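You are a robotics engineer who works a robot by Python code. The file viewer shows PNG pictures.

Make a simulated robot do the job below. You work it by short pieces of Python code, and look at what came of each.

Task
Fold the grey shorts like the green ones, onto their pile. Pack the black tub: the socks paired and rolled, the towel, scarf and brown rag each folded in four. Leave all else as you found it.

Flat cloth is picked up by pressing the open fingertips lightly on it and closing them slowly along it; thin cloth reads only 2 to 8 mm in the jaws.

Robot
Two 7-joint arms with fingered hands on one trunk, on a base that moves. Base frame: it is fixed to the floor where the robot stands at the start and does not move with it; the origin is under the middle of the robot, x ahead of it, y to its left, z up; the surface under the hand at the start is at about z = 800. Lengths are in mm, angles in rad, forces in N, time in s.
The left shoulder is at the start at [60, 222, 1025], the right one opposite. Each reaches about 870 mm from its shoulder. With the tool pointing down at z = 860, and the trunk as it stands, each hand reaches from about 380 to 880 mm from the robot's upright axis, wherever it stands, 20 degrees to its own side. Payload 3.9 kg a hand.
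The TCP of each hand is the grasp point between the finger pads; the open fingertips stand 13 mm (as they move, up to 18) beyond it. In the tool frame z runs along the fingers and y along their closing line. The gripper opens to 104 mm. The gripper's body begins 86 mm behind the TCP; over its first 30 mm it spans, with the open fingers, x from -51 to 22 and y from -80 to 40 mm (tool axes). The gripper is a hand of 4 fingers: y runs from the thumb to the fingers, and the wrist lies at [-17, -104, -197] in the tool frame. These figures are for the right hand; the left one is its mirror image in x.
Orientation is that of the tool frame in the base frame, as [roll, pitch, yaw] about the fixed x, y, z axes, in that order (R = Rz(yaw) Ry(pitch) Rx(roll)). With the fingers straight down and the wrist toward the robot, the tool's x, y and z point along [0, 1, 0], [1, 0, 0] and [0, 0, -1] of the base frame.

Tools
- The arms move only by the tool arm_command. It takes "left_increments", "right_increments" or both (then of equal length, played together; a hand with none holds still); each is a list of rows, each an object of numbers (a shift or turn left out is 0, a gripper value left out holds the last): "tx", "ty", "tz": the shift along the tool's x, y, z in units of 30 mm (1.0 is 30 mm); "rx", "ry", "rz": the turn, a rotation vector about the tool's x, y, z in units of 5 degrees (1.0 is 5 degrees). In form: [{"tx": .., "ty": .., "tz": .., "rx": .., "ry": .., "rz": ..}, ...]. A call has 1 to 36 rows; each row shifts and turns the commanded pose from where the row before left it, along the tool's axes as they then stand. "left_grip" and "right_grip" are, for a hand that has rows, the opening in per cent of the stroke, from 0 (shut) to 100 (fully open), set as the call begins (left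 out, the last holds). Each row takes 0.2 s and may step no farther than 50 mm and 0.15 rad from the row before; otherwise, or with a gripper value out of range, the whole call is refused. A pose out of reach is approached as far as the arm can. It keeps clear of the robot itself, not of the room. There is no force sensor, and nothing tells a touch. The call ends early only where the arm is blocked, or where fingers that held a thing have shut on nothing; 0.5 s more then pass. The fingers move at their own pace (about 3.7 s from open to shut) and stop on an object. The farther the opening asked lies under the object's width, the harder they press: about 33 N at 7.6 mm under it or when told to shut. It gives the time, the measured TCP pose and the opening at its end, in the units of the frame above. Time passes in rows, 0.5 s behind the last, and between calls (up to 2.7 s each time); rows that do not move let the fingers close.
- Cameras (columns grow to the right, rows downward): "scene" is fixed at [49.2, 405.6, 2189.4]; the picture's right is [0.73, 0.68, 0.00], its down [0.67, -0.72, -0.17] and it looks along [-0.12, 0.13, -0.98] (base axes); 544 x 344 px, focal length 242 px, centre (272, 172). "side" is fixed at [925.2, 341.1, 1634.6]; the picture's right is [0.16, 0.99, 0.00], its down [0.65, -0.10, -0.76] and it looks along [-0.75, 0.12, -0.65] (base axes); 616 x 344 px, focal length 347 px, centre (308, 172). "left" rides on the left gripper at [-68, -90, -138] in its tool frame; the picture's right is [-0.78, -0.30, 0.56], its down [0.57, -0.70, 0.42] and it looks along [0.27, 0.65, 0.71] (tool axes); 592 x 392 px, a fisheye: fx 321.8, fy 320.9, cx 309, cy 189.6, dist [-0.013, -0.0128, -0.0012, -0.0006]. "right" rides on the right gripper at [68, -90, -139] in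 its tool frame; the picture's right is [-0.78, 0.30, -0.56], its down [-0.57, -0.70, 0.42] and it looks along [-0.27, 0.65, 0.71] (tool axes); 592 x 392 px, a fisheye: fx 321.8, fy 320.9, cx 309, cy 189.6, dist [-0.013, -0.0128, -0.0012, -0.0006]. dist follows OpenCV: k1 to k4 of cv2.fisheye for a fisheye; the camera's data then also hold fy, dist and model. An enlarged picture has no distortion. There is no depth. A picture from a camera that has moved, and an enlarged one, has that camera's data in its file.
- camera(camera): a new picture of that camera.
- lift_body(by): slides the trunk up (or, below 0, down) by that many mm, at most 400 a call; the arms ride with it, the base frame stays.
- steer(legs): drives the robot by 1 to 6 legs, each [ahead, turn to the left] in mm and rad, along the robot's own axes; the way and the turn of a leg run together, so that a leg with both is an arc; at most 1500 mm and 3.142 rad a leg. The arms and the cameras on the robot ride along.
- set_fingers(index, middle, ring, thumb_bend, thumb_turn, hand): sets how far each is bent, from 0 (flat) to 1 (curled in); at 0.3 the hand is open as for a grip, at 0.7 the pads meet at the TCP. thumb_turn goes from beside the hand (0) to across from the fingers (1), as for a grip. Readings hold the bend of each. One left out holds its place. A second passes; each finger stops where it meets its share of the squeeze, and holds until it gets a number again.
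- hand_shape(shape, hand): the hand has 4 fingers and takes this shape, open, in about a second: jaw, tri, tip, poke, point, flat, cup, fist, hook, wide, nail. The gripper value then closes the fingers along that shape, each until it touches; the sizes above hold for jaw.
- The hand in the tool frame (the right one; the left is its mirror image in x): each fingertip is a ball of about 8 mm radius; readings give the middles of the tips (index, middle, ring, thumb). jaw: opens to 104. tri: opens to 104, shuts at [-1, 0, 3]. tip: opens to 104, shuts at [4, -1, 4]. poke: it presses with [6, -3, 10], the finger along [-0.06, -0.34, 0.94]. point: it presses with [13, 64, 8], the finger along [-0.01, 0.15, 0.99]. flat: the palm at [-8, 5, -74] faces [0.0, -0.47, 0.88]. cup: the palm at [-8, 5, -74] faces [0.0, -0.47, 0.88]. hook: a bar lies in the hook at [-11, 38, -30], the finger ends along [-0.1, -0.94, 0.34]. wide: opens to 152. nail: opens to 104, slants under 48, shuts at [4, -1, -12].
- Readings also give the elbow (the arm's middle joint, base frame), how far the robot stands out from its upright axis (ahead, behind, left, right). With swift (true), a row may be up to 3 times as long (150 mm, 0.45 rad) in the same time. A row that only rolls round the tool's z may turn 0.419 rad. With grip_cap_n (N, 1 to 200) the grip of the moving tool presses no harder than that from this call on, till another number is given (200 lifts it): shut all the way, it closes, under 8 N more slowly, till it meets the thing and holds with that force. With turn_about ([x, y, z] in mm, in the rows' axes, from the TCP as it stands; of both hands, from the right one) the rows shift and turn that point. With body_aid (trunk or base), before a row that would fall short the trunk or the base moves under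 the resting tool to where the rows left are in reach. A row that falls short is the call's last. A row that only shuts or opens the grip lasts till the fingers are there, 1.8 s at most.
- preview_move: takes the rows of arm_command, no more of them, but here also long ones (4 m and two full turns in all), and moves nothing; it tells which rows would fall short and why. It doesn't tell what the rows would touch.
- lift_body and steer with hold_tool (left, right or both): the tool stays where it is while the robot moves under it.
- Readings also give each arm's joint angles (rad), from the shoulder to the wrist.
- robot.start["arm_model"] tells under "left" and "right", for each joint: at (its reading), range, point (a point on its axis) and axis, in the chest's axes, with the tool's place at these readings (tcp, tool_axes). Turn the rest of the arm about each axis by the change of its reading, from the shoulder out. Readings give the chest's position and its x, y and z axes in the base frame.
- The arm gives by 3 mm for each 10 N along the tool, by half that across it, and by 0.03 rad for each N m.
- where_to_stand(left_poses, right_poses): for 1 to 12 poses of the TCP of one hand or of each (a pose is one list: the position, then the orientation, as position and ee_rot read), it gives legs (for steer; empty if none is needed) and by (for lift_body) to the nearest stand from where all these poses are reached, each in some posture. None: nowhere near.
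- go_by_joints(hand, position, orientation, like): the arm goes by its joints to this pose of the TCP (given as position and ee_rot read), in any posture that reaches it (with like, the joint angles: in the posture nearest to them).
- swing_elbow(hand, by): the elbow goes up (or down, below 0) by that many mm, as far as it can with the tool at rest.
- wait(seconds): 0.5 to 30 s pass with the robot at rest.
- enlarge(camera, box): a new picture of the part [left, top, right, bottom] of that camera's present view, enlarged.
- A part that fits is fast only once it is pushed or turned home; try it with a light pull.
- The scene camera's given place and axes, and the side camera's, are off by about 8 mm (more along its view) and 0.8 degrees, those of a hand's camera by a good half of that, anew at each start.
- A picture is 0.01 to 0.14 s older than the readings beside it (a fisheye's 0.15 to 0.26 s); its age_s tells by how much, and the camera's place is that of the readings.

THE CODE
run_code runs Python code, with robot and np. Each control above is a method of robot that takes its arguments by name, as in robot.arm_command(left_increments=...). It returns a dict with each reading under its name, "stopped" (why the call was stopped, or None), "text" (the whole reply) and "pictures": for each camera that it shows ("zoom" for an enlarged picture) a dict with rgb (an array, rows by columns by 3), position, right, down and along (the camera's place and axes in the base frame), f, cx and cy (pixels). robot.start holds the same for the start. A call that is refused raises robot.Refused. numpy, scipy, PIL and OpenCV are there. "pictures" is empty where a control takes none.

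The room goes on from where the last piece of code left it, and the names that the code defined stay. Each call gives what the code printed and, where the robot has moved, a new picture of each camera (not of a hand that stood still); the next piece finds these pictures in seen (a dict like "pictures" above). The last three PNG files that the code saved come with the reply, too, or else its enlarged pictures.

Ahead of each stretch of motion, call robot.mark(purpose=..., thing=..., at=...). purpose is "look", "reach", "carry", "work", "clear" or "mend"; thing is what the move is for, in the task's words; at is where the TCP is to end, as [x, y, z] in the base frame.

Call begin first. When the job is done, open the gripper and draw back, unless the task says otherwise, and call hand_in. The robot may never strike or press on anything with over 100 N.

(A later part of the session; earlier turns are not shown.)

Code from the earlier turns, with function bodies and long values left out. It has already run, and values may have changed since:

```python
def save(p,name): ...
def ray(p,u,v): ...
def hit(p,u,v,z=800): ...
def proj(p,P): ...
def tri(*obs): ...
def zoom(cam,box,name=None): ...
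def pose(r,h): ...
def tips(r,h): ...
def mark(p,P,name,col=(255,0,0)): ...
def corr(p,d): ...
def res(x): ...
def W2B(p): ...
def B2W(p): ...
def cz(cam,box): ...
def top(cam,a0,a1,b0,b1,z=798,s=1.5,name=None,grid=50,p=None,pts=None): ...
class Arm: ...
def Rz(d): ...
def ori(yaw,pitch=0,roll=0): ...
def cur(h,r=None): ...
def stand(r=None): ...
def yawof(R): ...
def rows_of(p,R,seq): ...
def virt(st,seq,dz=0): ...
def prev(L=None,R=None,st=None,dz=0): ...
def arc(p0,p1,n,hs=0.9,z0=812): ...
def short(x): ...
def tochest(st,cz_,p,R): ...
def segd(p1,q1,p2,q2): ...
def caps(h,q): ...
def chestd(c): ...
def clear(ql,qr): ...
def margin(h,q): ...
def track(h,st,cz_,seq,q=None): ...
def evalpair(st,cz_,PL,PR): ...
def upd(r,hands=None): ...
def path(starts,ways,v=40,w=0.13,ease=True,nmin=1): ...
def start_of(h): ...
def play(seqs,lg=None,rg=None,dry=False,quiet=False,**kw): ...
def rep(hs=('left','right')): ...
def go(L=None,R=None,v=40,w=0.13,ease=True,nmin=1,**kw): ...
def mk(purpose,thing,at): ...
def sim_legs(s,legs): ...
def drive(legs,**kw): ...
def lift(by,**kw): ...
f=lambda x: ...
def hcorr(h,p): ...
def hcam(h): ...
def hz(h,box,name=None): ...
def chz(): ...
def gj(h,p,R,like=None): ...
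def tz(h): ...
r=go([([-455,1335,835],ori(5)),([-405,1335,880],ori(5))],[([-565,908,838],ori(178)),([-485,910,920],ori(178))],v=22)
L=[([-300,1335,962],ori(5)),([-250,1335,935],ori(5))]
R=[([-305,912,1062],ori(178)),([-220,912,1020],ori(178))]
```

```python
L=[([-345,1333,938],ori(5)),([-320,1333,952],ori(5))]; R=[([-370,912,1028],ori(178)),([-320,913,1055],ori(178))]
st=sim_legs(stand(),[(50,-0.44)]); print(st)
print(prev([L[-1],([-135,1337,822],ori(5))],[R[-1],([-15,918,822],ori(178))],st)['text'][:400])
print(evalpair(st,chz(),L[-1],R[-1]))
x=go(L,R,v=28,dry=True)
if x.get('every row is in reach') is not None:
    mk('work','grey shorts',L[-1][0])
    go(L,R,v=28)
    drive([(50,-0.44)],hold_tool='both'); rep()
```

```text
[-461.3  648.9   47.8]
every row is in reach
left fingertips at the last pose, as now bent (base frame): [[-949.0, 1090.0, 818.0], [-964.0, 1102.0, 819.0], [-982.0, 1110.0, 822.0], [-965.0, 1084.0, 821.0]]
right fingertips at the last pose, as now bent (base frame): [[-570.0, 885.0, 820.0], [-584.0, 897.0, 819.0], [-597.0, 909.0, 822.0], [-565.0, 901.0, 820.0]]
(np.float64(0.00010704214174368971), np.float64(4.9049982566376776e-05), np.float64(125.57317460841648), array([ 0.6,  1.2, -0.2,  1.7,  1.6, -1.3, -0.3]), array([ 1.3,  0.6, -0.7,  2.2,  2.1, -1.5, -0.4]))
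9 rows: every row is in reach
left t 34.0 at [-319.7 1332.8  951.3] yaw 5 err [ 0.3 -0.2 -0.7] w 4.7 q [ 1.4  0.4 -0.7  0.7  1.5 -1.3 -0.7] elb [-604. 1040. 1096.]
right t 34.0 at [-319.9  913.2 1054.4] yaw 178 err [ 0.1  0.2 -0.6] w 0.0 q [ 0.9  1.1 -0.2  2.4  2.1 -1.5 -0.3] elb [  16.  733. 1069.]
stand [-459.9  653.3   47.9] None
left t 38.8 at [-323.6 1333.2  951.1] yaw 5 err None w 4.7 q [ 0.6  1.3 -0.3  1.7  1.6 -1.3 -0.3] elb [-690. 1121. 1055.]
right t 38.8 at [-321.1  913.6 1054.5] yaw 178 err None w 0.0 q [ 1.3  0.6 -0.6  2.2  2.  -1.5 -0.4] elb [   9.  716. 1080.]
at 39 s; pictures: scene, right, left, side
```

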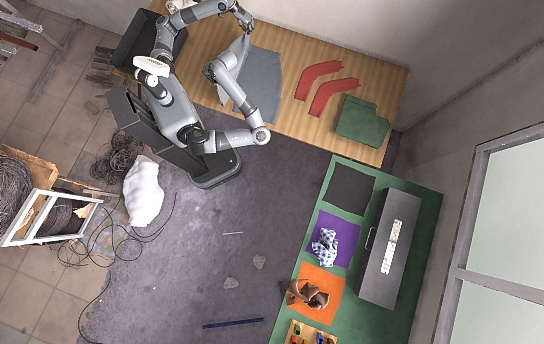

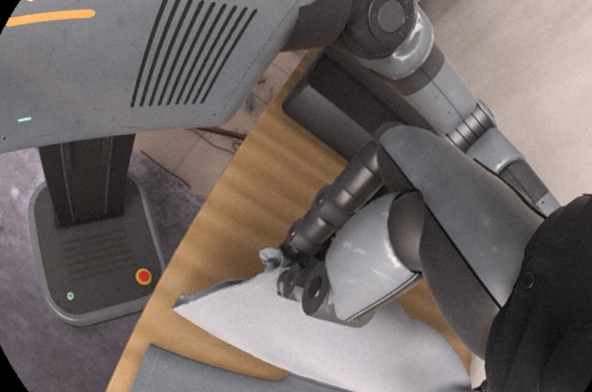

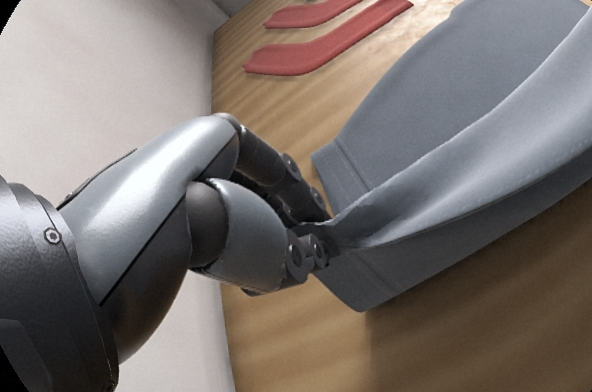

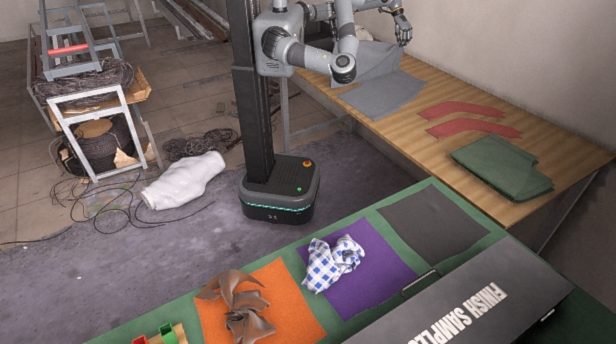

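```python
L=[([-290,1335,956],ori(5)),([-215,1337,895],ori(3)),([-145,1339,834],ori(0))]
R=[([-268,915,1060],ori(178)),([-140,917,950],ori(180)),([-20,919,836],ori(182))]
x=go(L,R,v=26,dry=True)
if x.get('every row is in reach') is not None:
    mk('work','grey shorts',L[-1][0])
    go(L,R,v=26)
top('scene',-450,100,840,1420,z=805,s=1.3,name='a.png')
zoom('side',[320,30,470,135],'b.png');
```

```text
17 rows: every row is in reach
left t 43.5 at [-145.2 1339.   834.1] yaw 0 err [-0.2  0.   0.1] w 4.7 q [ 0.9  0.7 -0.6  1.2  1.4 -1.1 -0.5] elb [-522. 1131. 1010.]
right t 43.5 at [-20.2 919.3 835.4] yaw -178 err [-0.2  0.3 -0.6] w 0.0 q [ 0.8  0.9 -0.6  1.7  1.8 -1.8 -1.4] elb [ 25. 594. 996.]
at 43 s; pictures: scene, right, left, side, a.png, b.png
```

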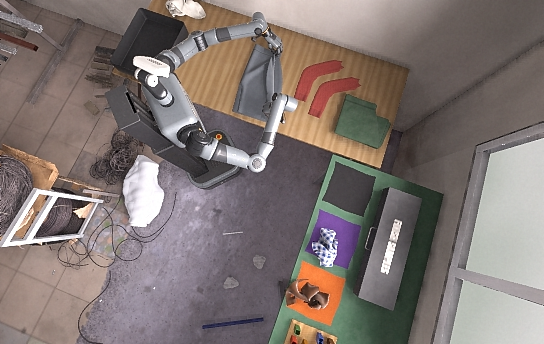

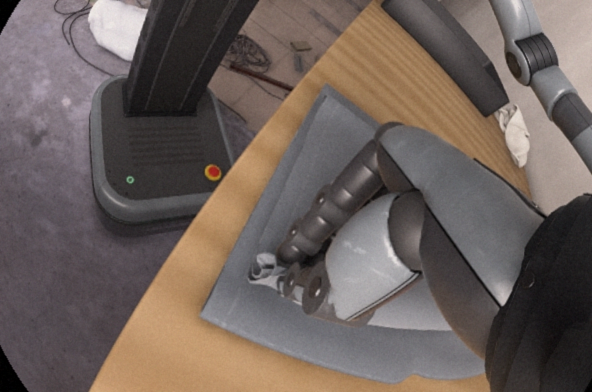

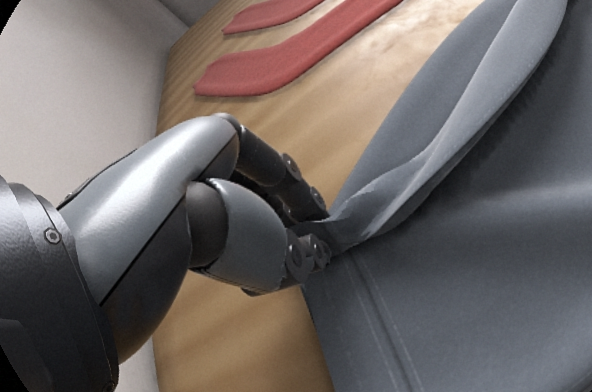

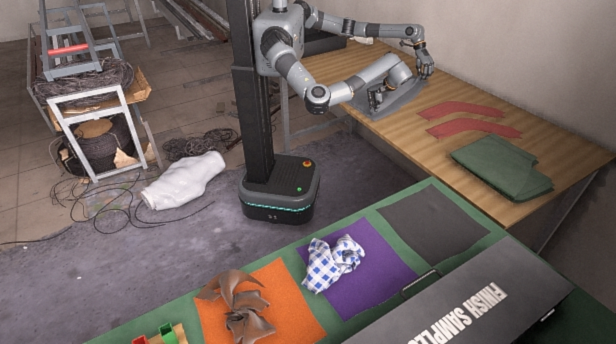

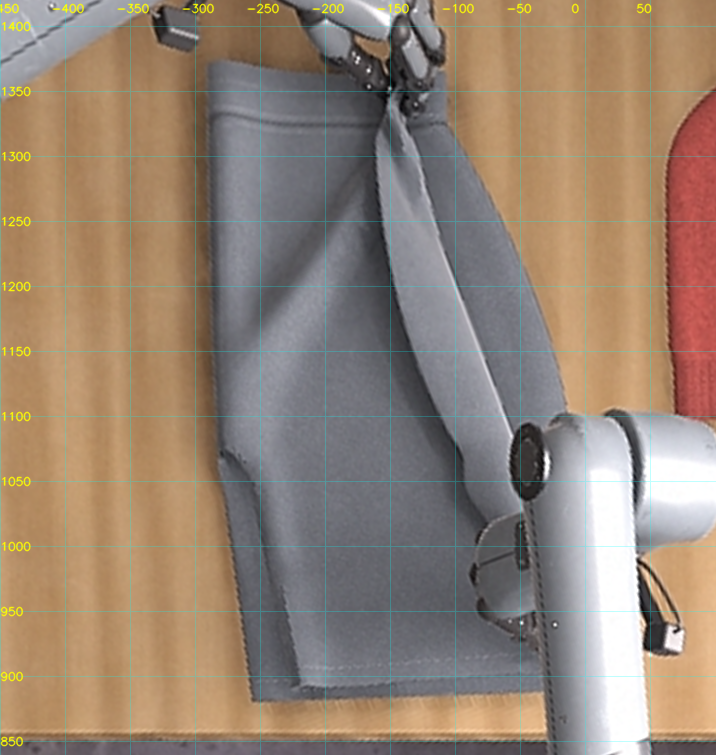

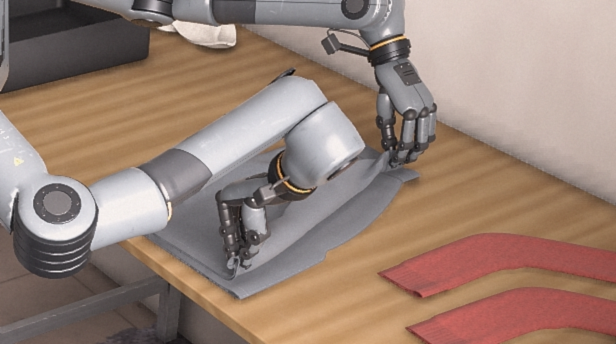

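```python
L=[([-225,1337,905],ori(3)),([-300,1335,952],ori(5)),([-335,1335,944],ori(5))]
R=[([-150,915,965],ori(180)),([-275,910,1052],ori(178)),([-310,908,1050],ori(178))]
L2=[([-300,1336,945],ori(4)),([-232,1338,884],ori(2)),([-167,1339,832],ori(0))]
R2=[([-272,909,1034],ori(178)),([-160,911,927],ori(180)),([-54,913,833],ori(182))]
s1=path({h:start_of(h) for h in('left','right')},{'left':L,'right':R},v=32)
s2=path({'left':s1['left'][-1],'right':s1['right'][-1]},{'left':L2,'right':R2},v=24)
sq={h:s1[h]+s2[h] for h in s1}
x=play(sq,dry=True)
if x.get('every row is in reach') is not None:
    mk('mend','grey shorts',L2[-1][0])
    play(sq)
top('scene',-450,100,840,1420,z=805,s=1.3,name='a.png')
```

```text
29 rows: every row is in reach
left t 49.7 at [-167.5 1338.9  831.9] yaw 0 err [-0.5 -0.1 -0.1] w 4.7 q [ 0.9  0.8 -0.6  1.3  1.4 -1.2 -0.5] elb [-545. 1132. 1004.]
right t 49.7 at [-54.2 912.9 832.4] yaw -178 err [-0.2 -0.1 -0.6] w 0.0 q [ 0.8  0.9 -0.7  1.8  1.8 -1.7 -1.3] elb [ 26. 582. 994.]
at 50 s; pictures: scene, right, left, side, a.png
```

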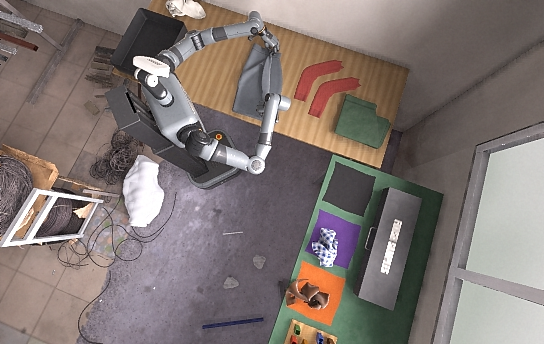

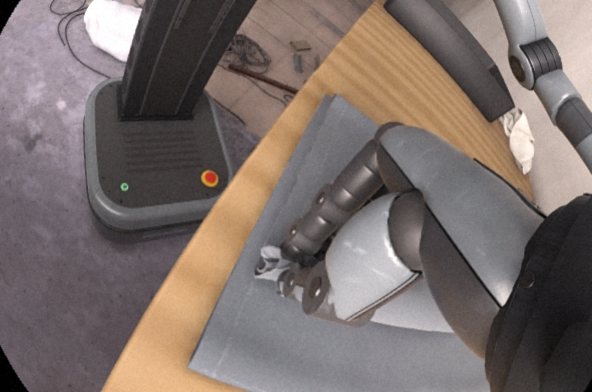

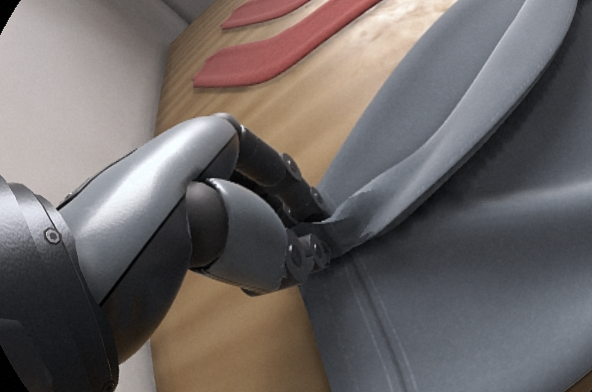

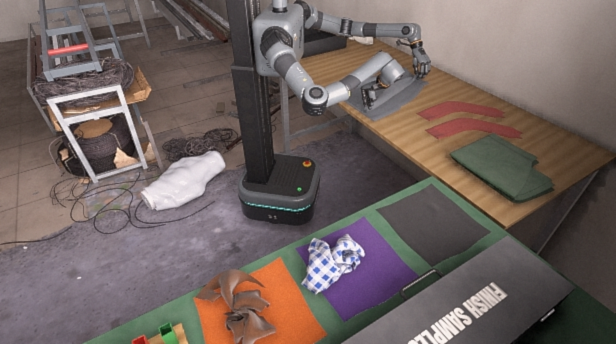

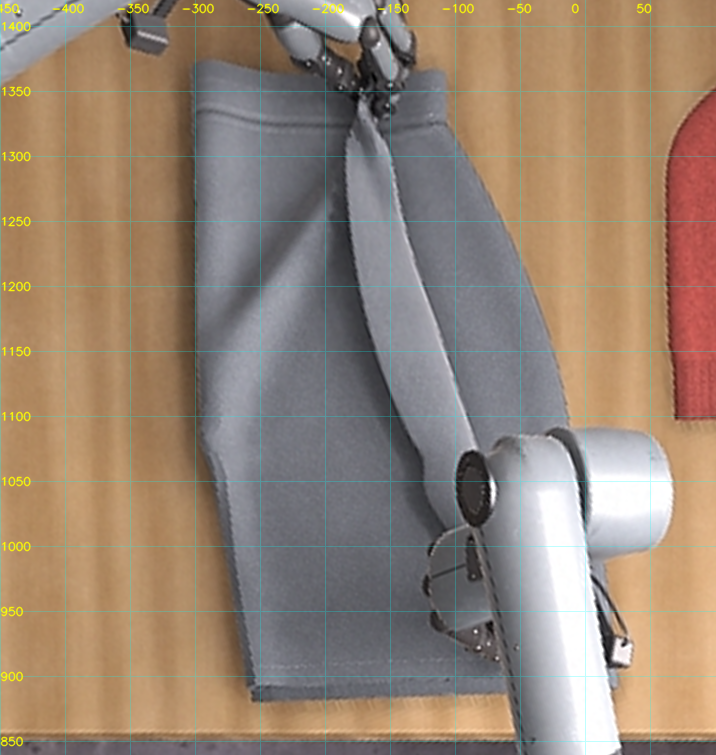

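```python
mk('clear','grey shorts',[-162,1339,830])
go([([-162,1339,830],ori(0))],[([-48,913,830],ori(182))],nmin=8,lg=50,rg=50)
top('scene',-450,100,840,1420,z=805,s=1.3,name='a.png')
zoom('side',[340,50,450,130],'b.png');
```

```text
left t 52.5 at [-162.9 1339.2  829.6] yaw -0 err [-0.9  0.2 -0.4] w 52.3 q [ 0.9  0.8 -0.6  1.2  1.4 -1.2 -0.5] elb [-538. 1131. 1004.]
right t 52.5 at [-48.2 913.6 830.5] yaw -178 err [-0.2  0.6  0.5] w 52.3 q [ 0.8  0.9 -0.7  1.8  1.8 -1.7 -1.3] elb [ 26. 582. 995.]
at 53 s; pictures: scene, right, left, side, a.png, b.png
```

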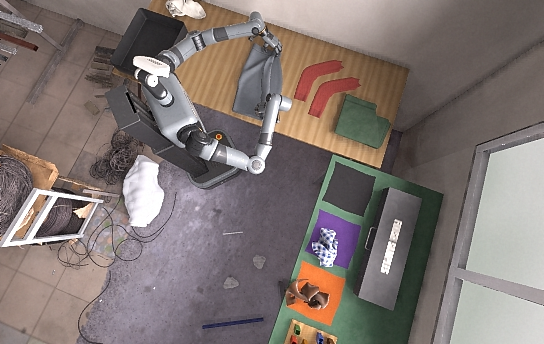

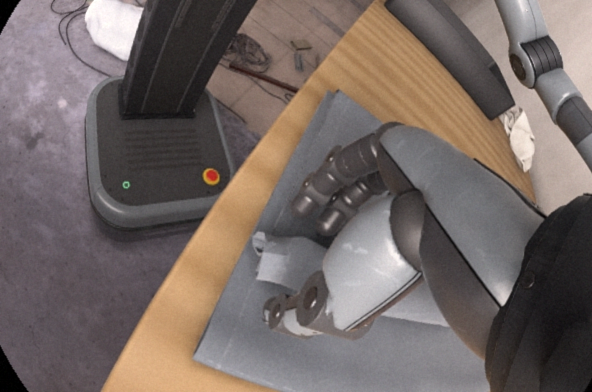

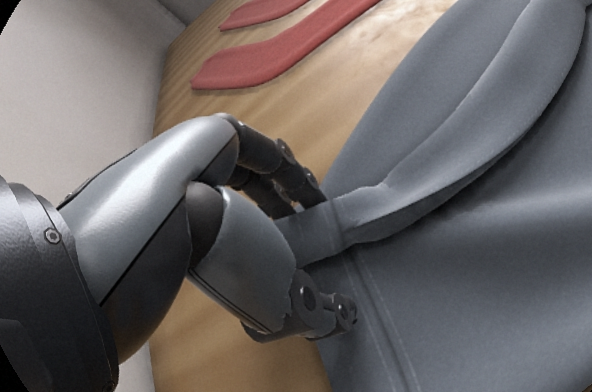

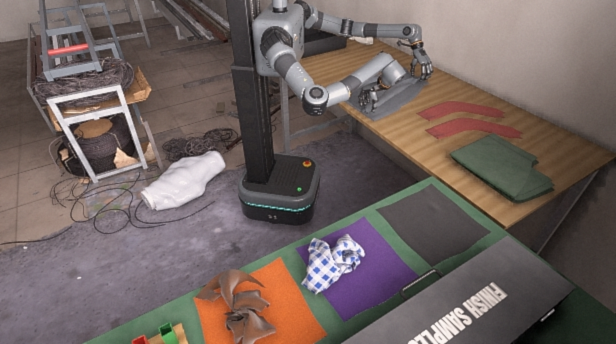

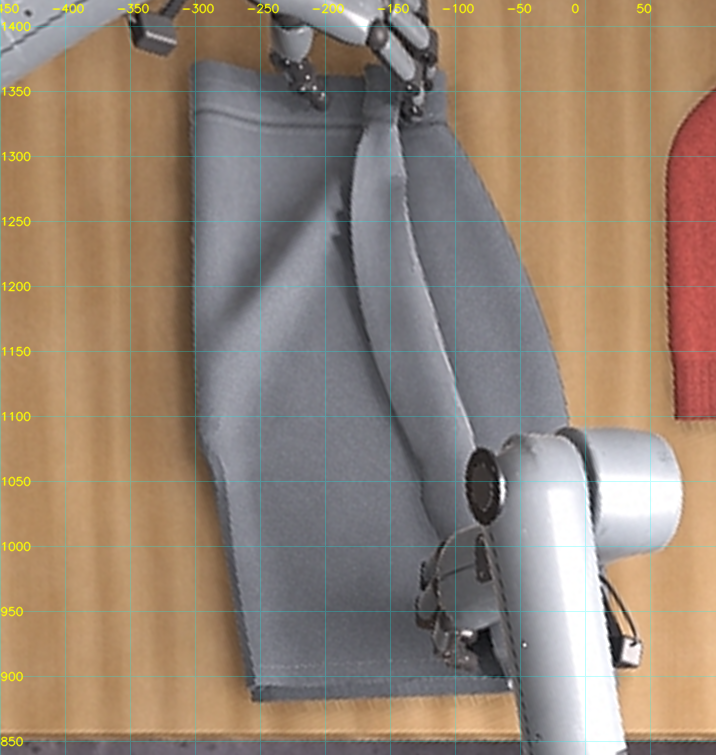

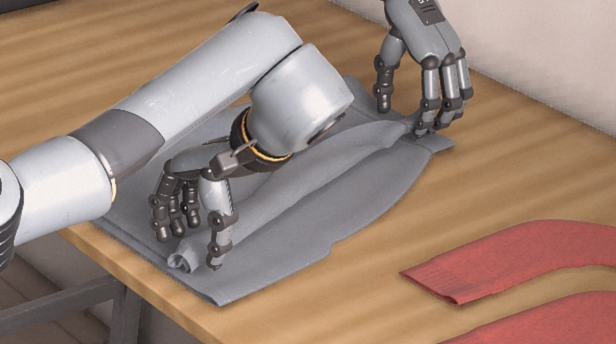

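```python
L=[([-155,1337,823],ori(0)),([-110,1330,823],ori(0)),([-62,1322,825],ori(0))]
R=[([-42,913,820],ori(182)),([12,917,820],ori(182)),([66,922,822],ori(182))]
x=go(L,R,v=14,dry=True)
if x.get('every row is in reach') is not None:
    mk('work','grey shorts',L[-1][0])
    go(L,R,v=14)
top('scene',-450,100,840,1420,z=805,s=1.3,name='a.png')
zoom('side',[340,50,450,130],'b.png');
```

```text
10 rows: every row is in reach
left t 55.0 at [ -62.7 1321.4  825.3] yaw -0 err [-0.7 -0.6  0.3] w 52.3 q [ 1.1  0.5 -0.7  0.8  1.3 -1.1 -0.5] elb [-435. 1108. 1028.]
right t 55.0 at [ 65.9 921.6 822.6] yaw -178 err [-0.1 -0.4  0.6] w 52.3 q [ 0.9  0.8 -0.7  1.4  1.8 -1.8 -1.7] elb [  28.  618. 1011.]
at 55 s; pictures: scene, right, left, side, a.png, b.png
```

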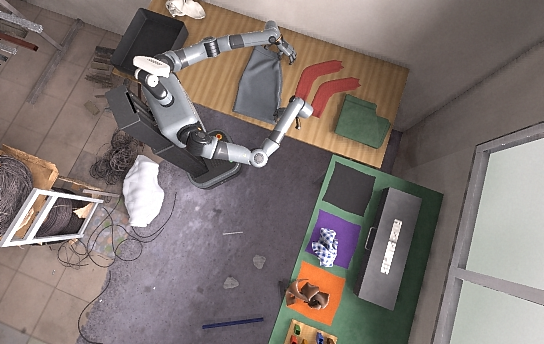

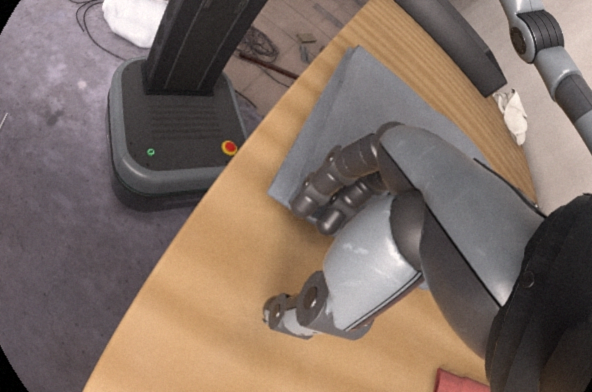

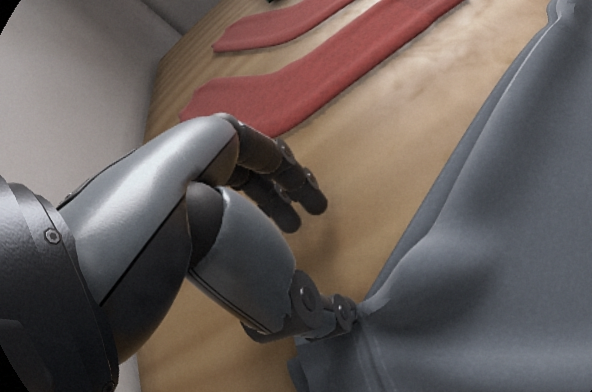

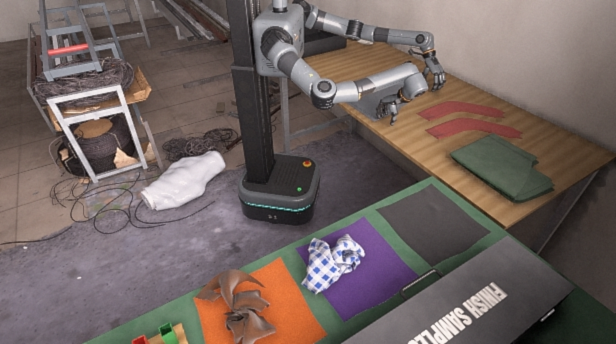

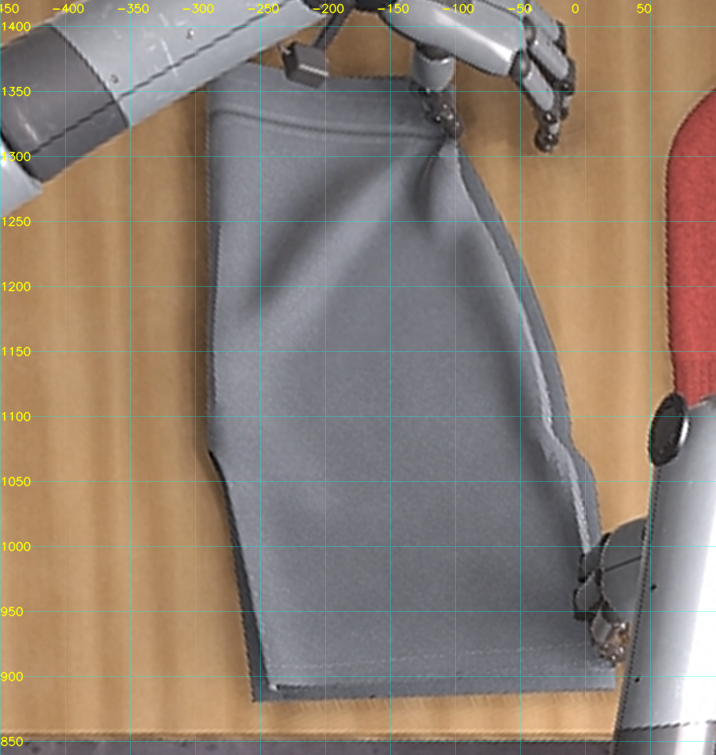

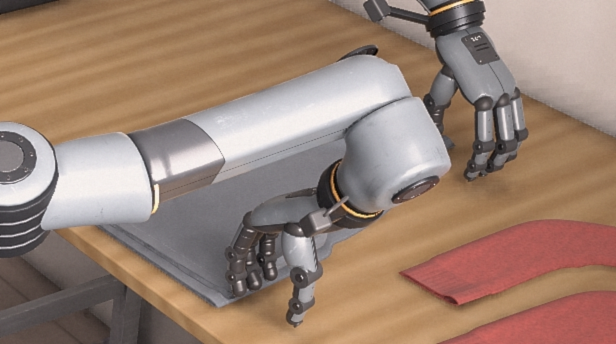

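```python
L=[([-54,1320,865],ori(0)),([-190,1200,915],ori(45)),([-255,1092,890],ori(90))]
R=[([74,922,862],ori(180)),([10,1000,915],ori(135)),([-55,1092,890],ori(90))]
x=go(L,R,dry=True)
if x.get('every row is in reach') is not None:
    mk('reach','grey shorts',L[-1][0])
    go(L,R,lg=75,rg=75)
top('scene',-450,100,840,1420,z=805,s=1.3,name='a.png')
top(None,-400,100,950,1420,z=807,s=1.3,name='b.png',p=hcam('left'))
top(None,-400,100,950,1420,z=807,s=1.3,name='c.png',p=hcam('right'));
```

```text
15 rows: every row is in reach
left t 58.5 at [-256.3 1092.   889.5] yaw 90 err [-1.3 -0.  -0.5] w 76.4 q [ 1.   1.  -1.1  2.4  0.8 -2.   2.2] elb [-583. 1146. 1049.]
right t 58.5 at [ -54.6 1092.4  890.2] yaw 90 err [0.4 0.4 0.2] w 78.8 q [ 1.   0.8 -0.9  1.9  1.  -1.2  0.5] elb [  24.  647. 1020.]
at 58 s; pictures: scene, right, left, side, a.png, b.png, c.png
```

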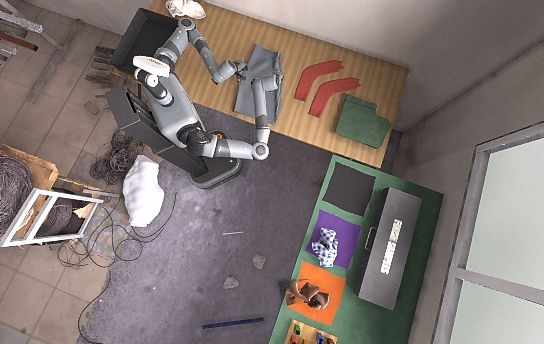

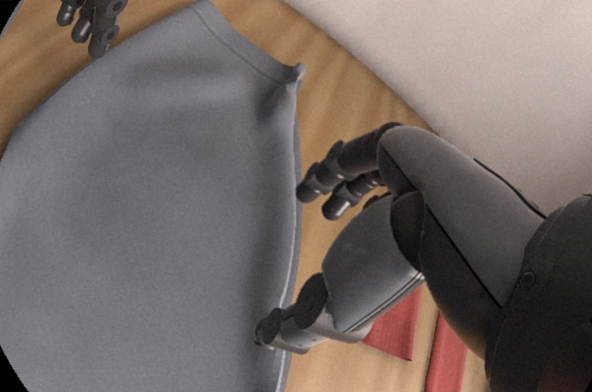

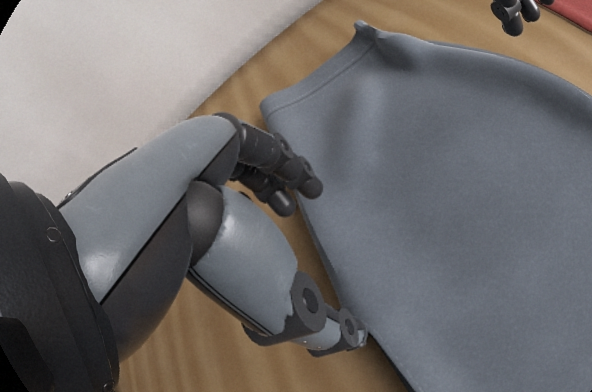

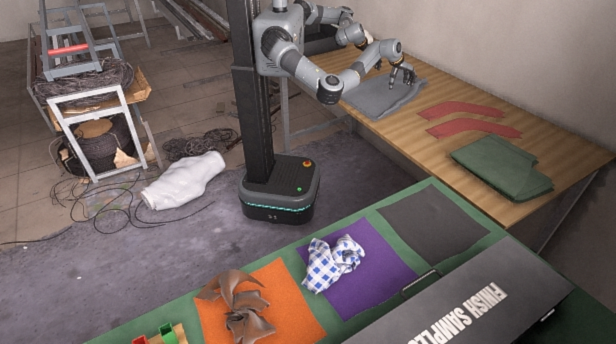

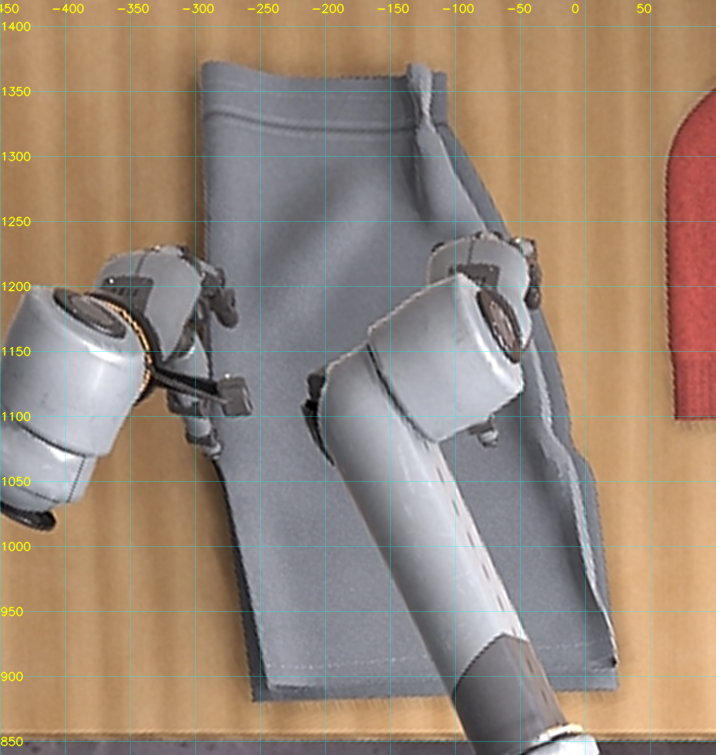

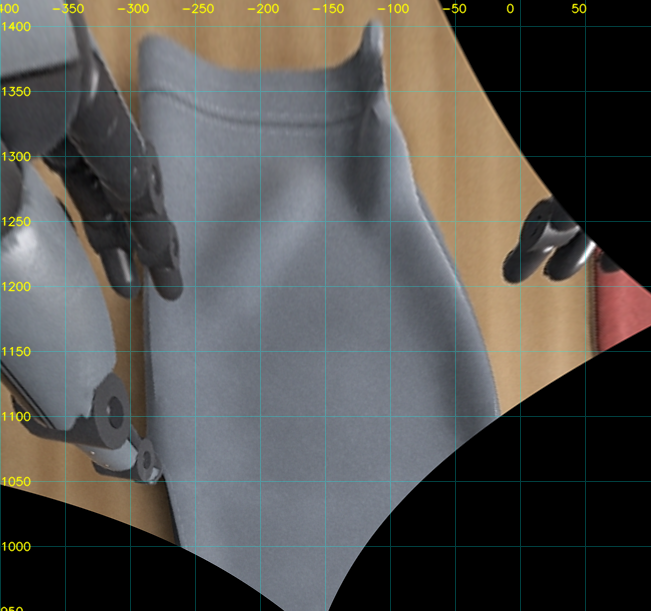

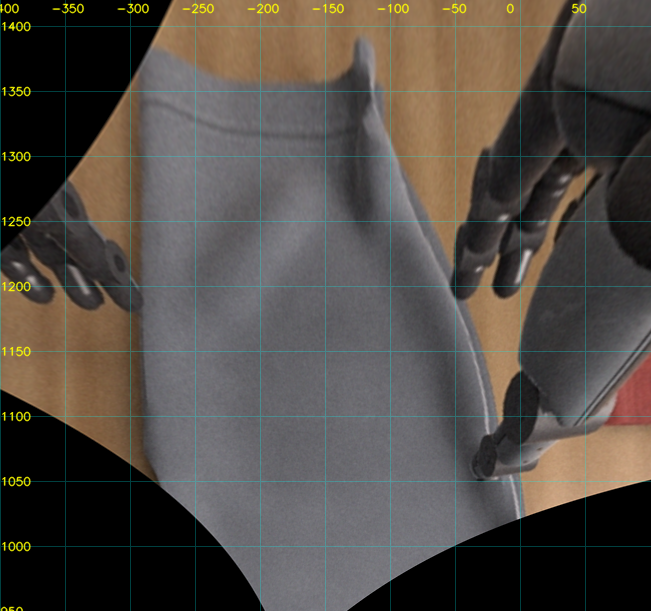

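```python
L=[([-250,1094,845],ori(90)),([-250,1094,818],ori(90))]
R=[([-58,1094,845],ori(90)),([-58,1094,815],ori(90))]
x=go(L,R,v=18,dry=True)
if x.get('every row is in reach') is not None:
    mk('reach','grey shorts',L[-1][0])
    r=go(L,R,v=18)
    for h in('left','right'): print(r[h+'_fingertips'],r[h+'_bend'])
```

```text
6 rows: every row is in reach
left t 60.3 at [-251.1 1094.1  818.5] yaw 90 err [-1.1  0.1  0.5] w 76.4 q [ 1.   1.  -1.3  2.3  0.6 -1.9  2.2] elb [-581. 1143. 1035.]
right t 60.3 at [ -57.6 1094.5  815.7] yaw 90 err [0.4 0.5 0.7] w 78.8 q [ 0.9  0.7 -1.   1.8  0.9 -1.   0.5] elb [ 12. 642. 987.]
[[-11.4, 45.1, 3.8], [10.9, 47.2, 4.1], [34.1, 47.3, 1.0], [0.3, -47.8, 2.6]] [0.4, 0.4, 0.4, 0.41, 0.99]
[[11.0, 46.6, 3.5], [-10.8, 47.2, 4.0], [-34.0, 47.3, 0.1], [0.2, -48.0, 3.1]] [0.4, 0.4, 0.4, 0.4, 0.99]
at 60 s; pictures: scene, right, left, side
```

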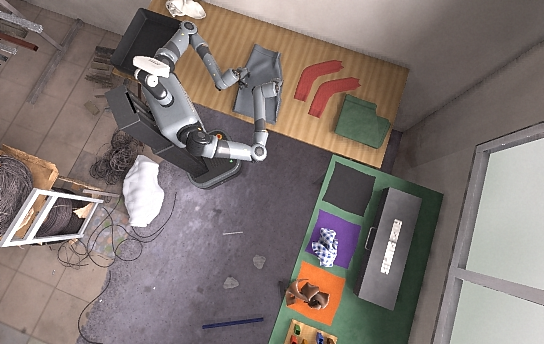

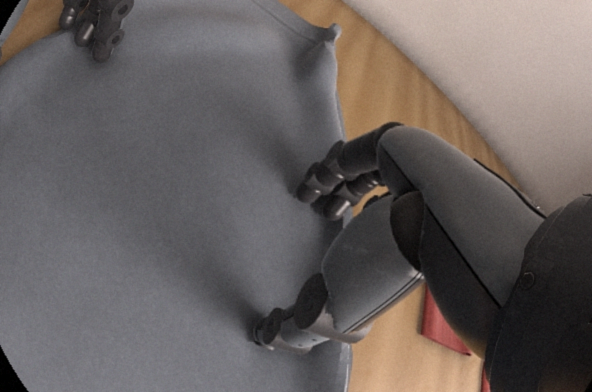

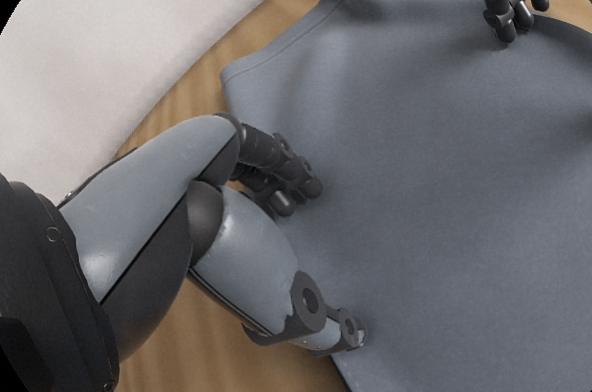

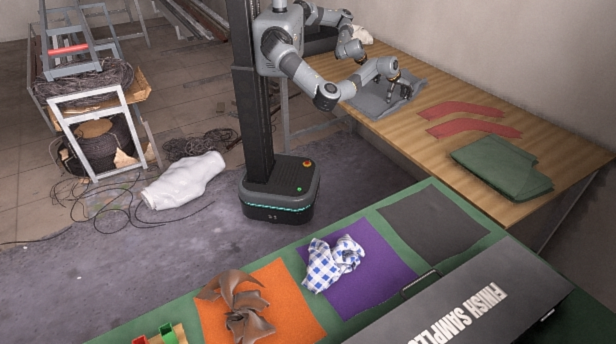

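```python
mk('work','grey shorts',[-250,1094,813])
r=play({'left':[(np.array([-250,1094,813.]),ori(90))]*15,'right':[(np.array([-58,1094,810.]),ori(90))]*15},lg=0,rg=0)
for h in('left','right'): print(r[h+'_fingertips'],r[h+'_bend'])
zoom('side',[340,50,450,130],'a.png');
```

```text
left t 63.8 at [-249.6 1094.2  817.8] yaw 90 err [0.4 0.2 4.8] w 3.1 q [ 1.   1.  -1.3  2.3  0.6 -1.9  2.2] elb [-581. 1143. 1034.]
right t 63.8 at [ -59.  1095.2  815. ] yaw 90 err [-1.   1.2  5. ] w 7.4 q [ 0.9  0.7 -1.   1.8  0.9 -1.   0.5] elb [ 11. 644. 986.]
[[-7.9, 7.9, 4.8], [11.3, 8.1, 4.8], [29.9, 1.1, 1.5], [0.5, -17.7, 4.0]] [0.68, 0.69, 0.71, 0.67, 1.0]
[[6.6, 7.5, 4.5], [-11.0, 7.8, 5.2], [-29.2, 1.5, 1.3], [0.2, -22.4, 3.4]] [0.68, 0.69, 0.72, 0.6, 1.0]
at 64 s; pictures: scene, right, left, side, a.png
```

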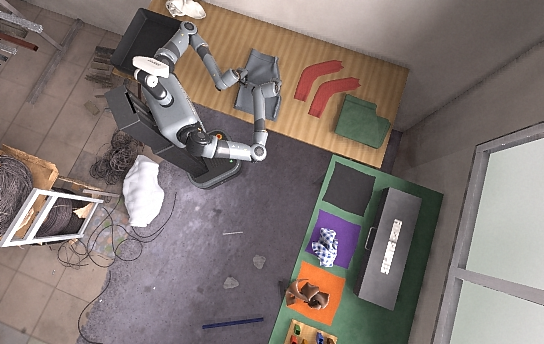

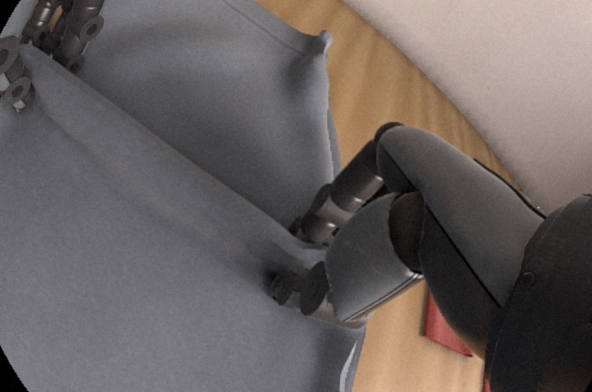

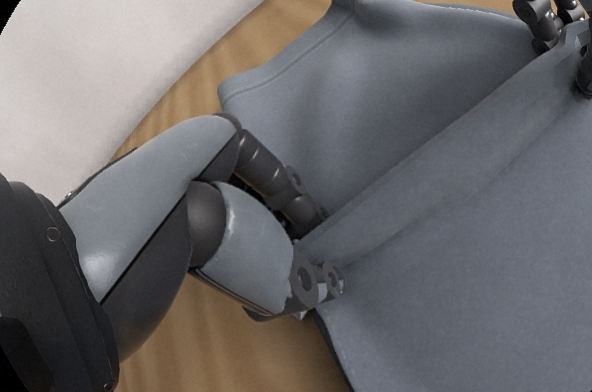

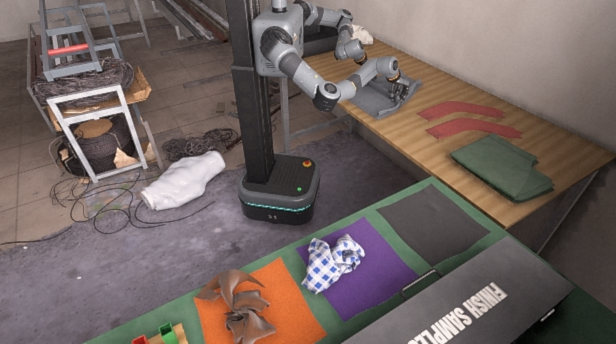

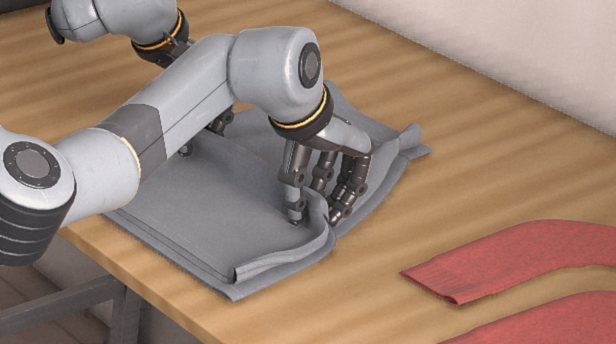

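```python
mk('carry','grey shorts',[-250,1094,890])
r=go([([-250,1094,890],ori(90))],[([-58,1094,887],ori(90))],v=16)
for h in('left','right'): print(r[h+'_fingertips'],r[h+'_bend'])
zoom('side',[335,45,445,125],'a.png');
```

```text
left t 66.7 at [-249.9 1094.4  889.4] yaw 90 err [ 0.1  0.4 -0.6] w 0.0 q [ 1.1  1.1 -1.2  2.4  0.9 -1.9  2.2] elb [-578. 1153. 1086.]
right t 66.7 at [ -59.2 1093.5  887.1] yaw 90 err [-1.2 -0.5  0.1] w 0.0 q [ 1.   0.8 -0.9  1.9  1.  -1.2  0.5] elb [  22.  649. 1016.]
[[-7.1, 3.9, 4.9], [10.5, 5.1, 5.0], [29.9, 1.1, 1.5], [1.0, -13.7, 3.0]] [0.69, 0.7, 0.71, 0.67, 1.0]
[[7.3, 2.3, 3.6], [-11.4, 4.4, 4.0], [-29.2, 1.5, 1.3], [-1.0, -15.5, 3.2]] [0.7, 0.71, 0.71, 0.64, 1.0]
at 67 s; pictures: scene, right, left, side, a.png
```

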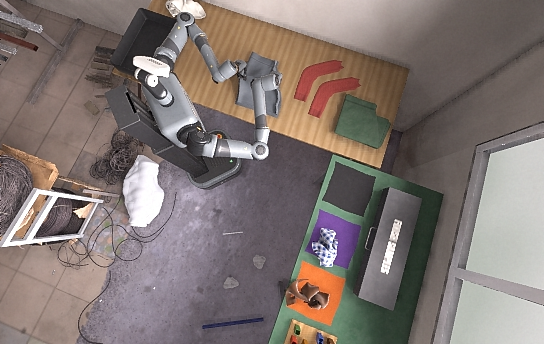

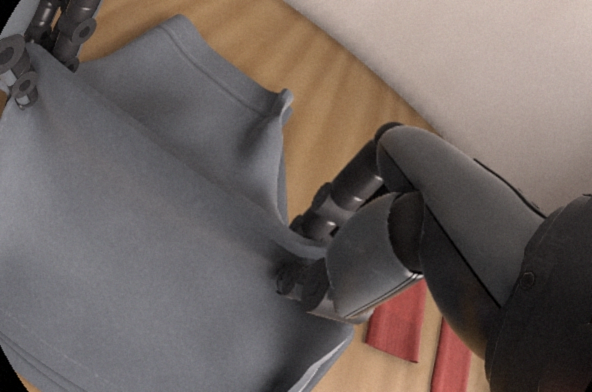

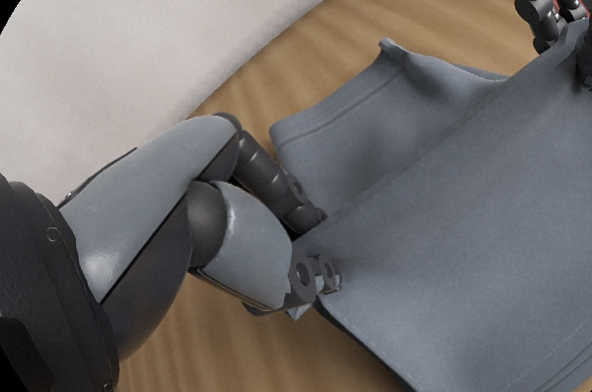

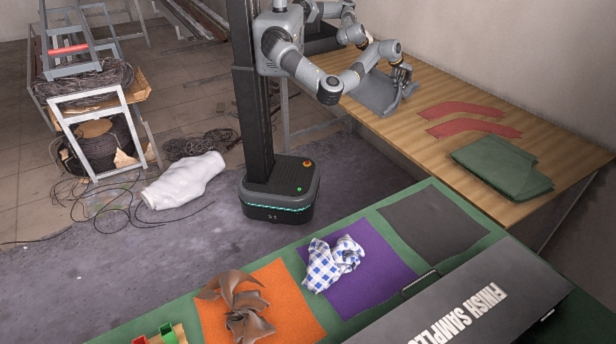

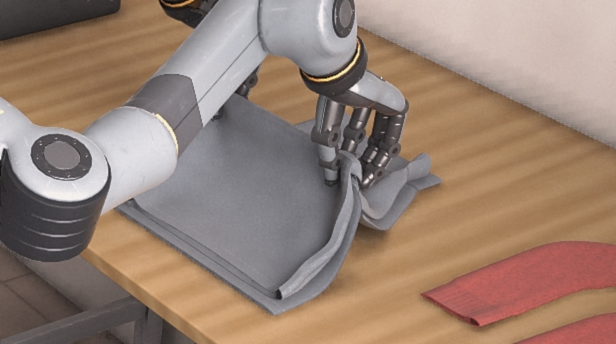

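```python
def lay(a):
    return [([a,1245,1130],ori(90,10)),([a,1228,1085],ori(90,12)),([a,1100,955],ori(90,25)),([a,985,858],ori(90,38))]
for st in [(125,595,70),(125,595,62),(100,600,65),(140,620,68)]:
    for cz_ in (1200,1260,1320):
        tl=track('left',st,cz_,lay(412)); tr=track('right',st,cz_,lay(604))
        print(st,cz_,[round(t[1]) for t in tl],[round(t[1]) for t in tr],[round(clear(a[0],b[0])) for a,b in zip(tl,tr)],[round(t[0][3],1) for t in tl+tr],round(min(margin('left',t[0]) for t in tl),2),round(min(margin('right',t[0]) for t in tr),2))
```

```text
(125, 595, 70) 1200 [0, 0, 0, 0] [0, 0, 0, 0] [-4, -4, -4, -4] [np.float64(1.2), np.float64(1.3), np.float64(1.6), np.float64(1.3), np.float64(1.3), np.float64(1.4), np.float64(2.0), np.float64(2.0)] 0.16 0.53
(125, 595, 70) 1260 [0, 0, 0, 0] [0, 0, 0, 0] [-4, -4, -4, -4] [np.float64(1.2), np.float64(1.3), np.float64(1.4), np.float64(1.1), np.float64(1.3), np.float64(1.4), np.float64(1.9), np.float64(1.8)] 0.23 0.66
(125, 595, 70) 1320 [0, 0, 0, 0] [0, 0, 0, 0] [-4, -4, -4, -4] [np.float64(1.2), np.float64(1.2), np.float64(1.3), np.float64(0.8), np.float64(1.3), np.float64(1.4), np.float64(1.7), np.float64(1.6)] 0.16 0.79
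(125, 595, 62) 1200 [0, 0, 0, 0] [0, 0, 0, 0] [-4, -4, -4, -4] [np.float64(1.4), np.float64(1.5), np.float64(1.7), np.float64(1.4), np.float64(1.0), np.float64(1.2), np.float64(1.9), np.float64(1.9)] 0.08 0.58
(125, 595, 62) 1260 [0, 0, 0, 0] [0, 0, 0, 0] [-4, -4, -4, -4] [np.float64(1.4), np.float64(1.5), np.float64(1.5), np.float64(1.2), np.float64(1.1), np.float64(1.2), np.float64(1.8), np.float64(1.8)] 0.23 0.73
(125, 595, 62) 1320 [0, 0, 0, 0] [0, 0, 0, 0] [-4, -4, -4, -4] [np.float64(1.4), np.float64(1.4), np.float64(1.4), np.float64(0.9), np.float64(1.1), np.float64(1.2), np.float64(1.6), np.float64(1.6)] 0.25 0.89
(100, 600, 65) 1200 [0, 0, 0, 0] [0, 0, 0, 0] [-4, -4, -4, -4] [np.float64(1.2), np.float64(1.3), np.float64(1.6), np.float64(1.2), np.float64(1.1), np.float64(1.3), np.float64(1.9), np.float64(1.9)] 0.13 0.58
(100, 600, 65) 1260 [0, 0, 0, 0] [0, 0, 0, 0] [-4, -4, -4, -4] [np.float64(1.2), np.float64(1.3), np.float64(1.4), np.float64(1.0), np.float64(1.1), np.float64(1.3), np.float64(1.8), np.float64(1.8)] 0.21 0.73
(100, 600, 65) 1320 [0, 0, 0, 0] [0, 0, 0, 0] [-4, -4, -4, -4] [np.float64(1.2), np.float64(1.2), np.float64(1.2), np.float64(0.8), np.float64(1.1), np.float64(1.2), np.float64(1.6), np.float64(1.6)] 0.13 0.88
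(140, 620, 68) 1200 [0, 0, 0, 0] [0, 0, 0, 0] [-4, -4, -4, -4] [np.float64(1.4), np.float64(1.5), np.float64(1.8), np.float64(1.3), np.float64(1.4), np.float64(1.6), np.float64(2.0), np.float64(2.0)] 0.08 0.48
(140, 620, 68) 1260 [0, 0, 0, 0] [0, 0, 0, 0] [-4, -4, -4, -4] [np.float64(1.4), np.float64(1.5), np.float64(1.6), np.float64(1.2), np.float64(1.4), np.float64(1.5), np.float64(1.9), np.float64(1.9)] 0.19 0.58
(140, 620, 68) 1320 [0, 0, 0, 0] [0, 0, 0, 0] [-4, -4, -4, -4] [np.float64(1.4), np.float64(1.4), np.float64(1.4), np.float64(0.9), np.float64(1.4), np.float64(1.5), np.float64(1.8), np.float64(1.7)] 0.2 0.71
at 67 s; pictures: none, as the robot has not moved
```

```python
mk('carry','grey shorts',[412,1245,1130])
lift(160)
pl_,pr_=cur('left')[0],cur('right')[0]; print(pl_,pr_)
L=[([-245,1094,1110],ori(90)),([-190,1094,1195],ori(90))]; R=[([-53,1094,1107],ori(90)),([2,1094,1192],ori(90))]
x=go(L,R,v=25,dry=True)
if x.get('every row is in reach') is not None: go(L,R,v=25)
zoom('side',[300,0,470,125],'a.png');
```

```text
chest [-673.7, 428.4, 1261.2] None
[-249.7 1093.9 1048. ] [ -58.5 1094.2 1044.8]
8 rows: every row is in reach
left t 72.9 at [-190.2 1093.3 1196.6] yaw 90 err [-0.2 -0.7  1.6] w 0.0 q [ 1.8  1.1 -1.4  2.2  1.4 -1.8  2.2] elb [-533. 1126. 1404.]
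right t 72.9 at [   1.  1093.1 1194. ] yaw 90 err [-1.  -0.9  2. ] w 0.0 q [ 1.2  0.8 -0.8  1.7  1.3 -1.4  0.3] elb [  34.  667. 1249.]
at 73 s; pictures: scene, right, left, side, a.png
```

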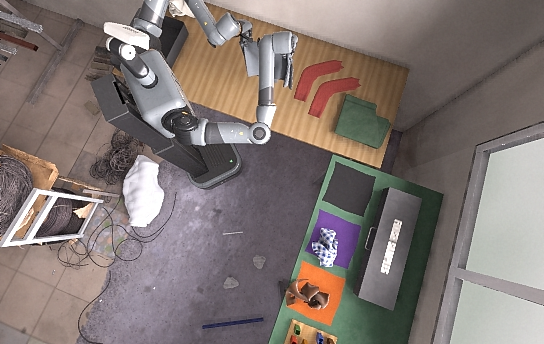

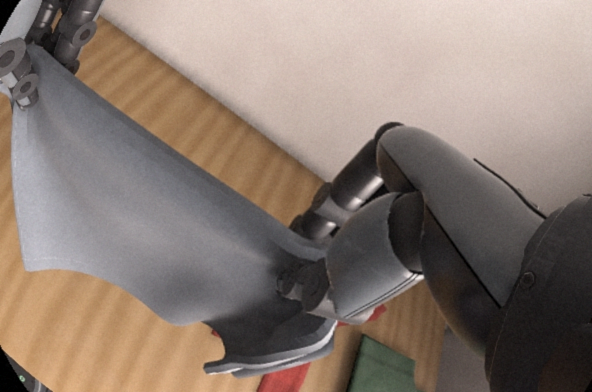

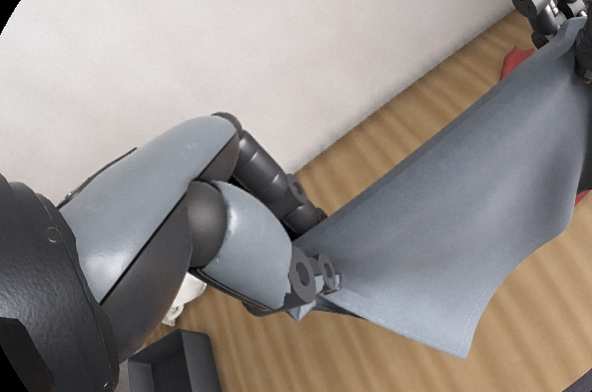

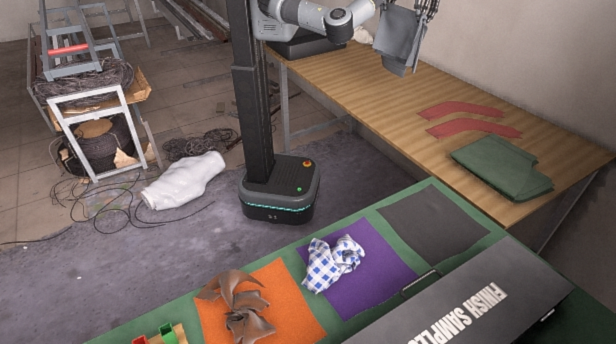

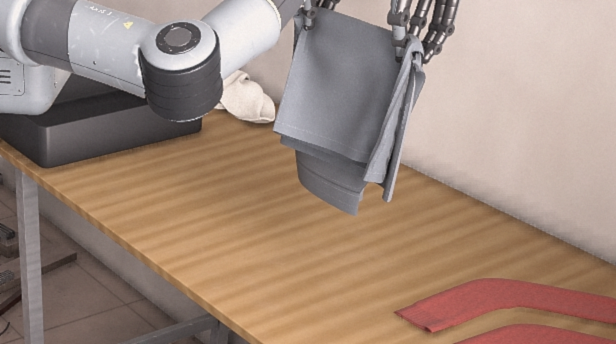

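```python
hz('right',[150,220,400,392],'a.png')
zoom('side',[365,0,445,85],'b.png')
zoom('scene',[235,25,305,95],'c.png');
```

```text
at 76 s; pictures: a.png, b.png, c.png
```

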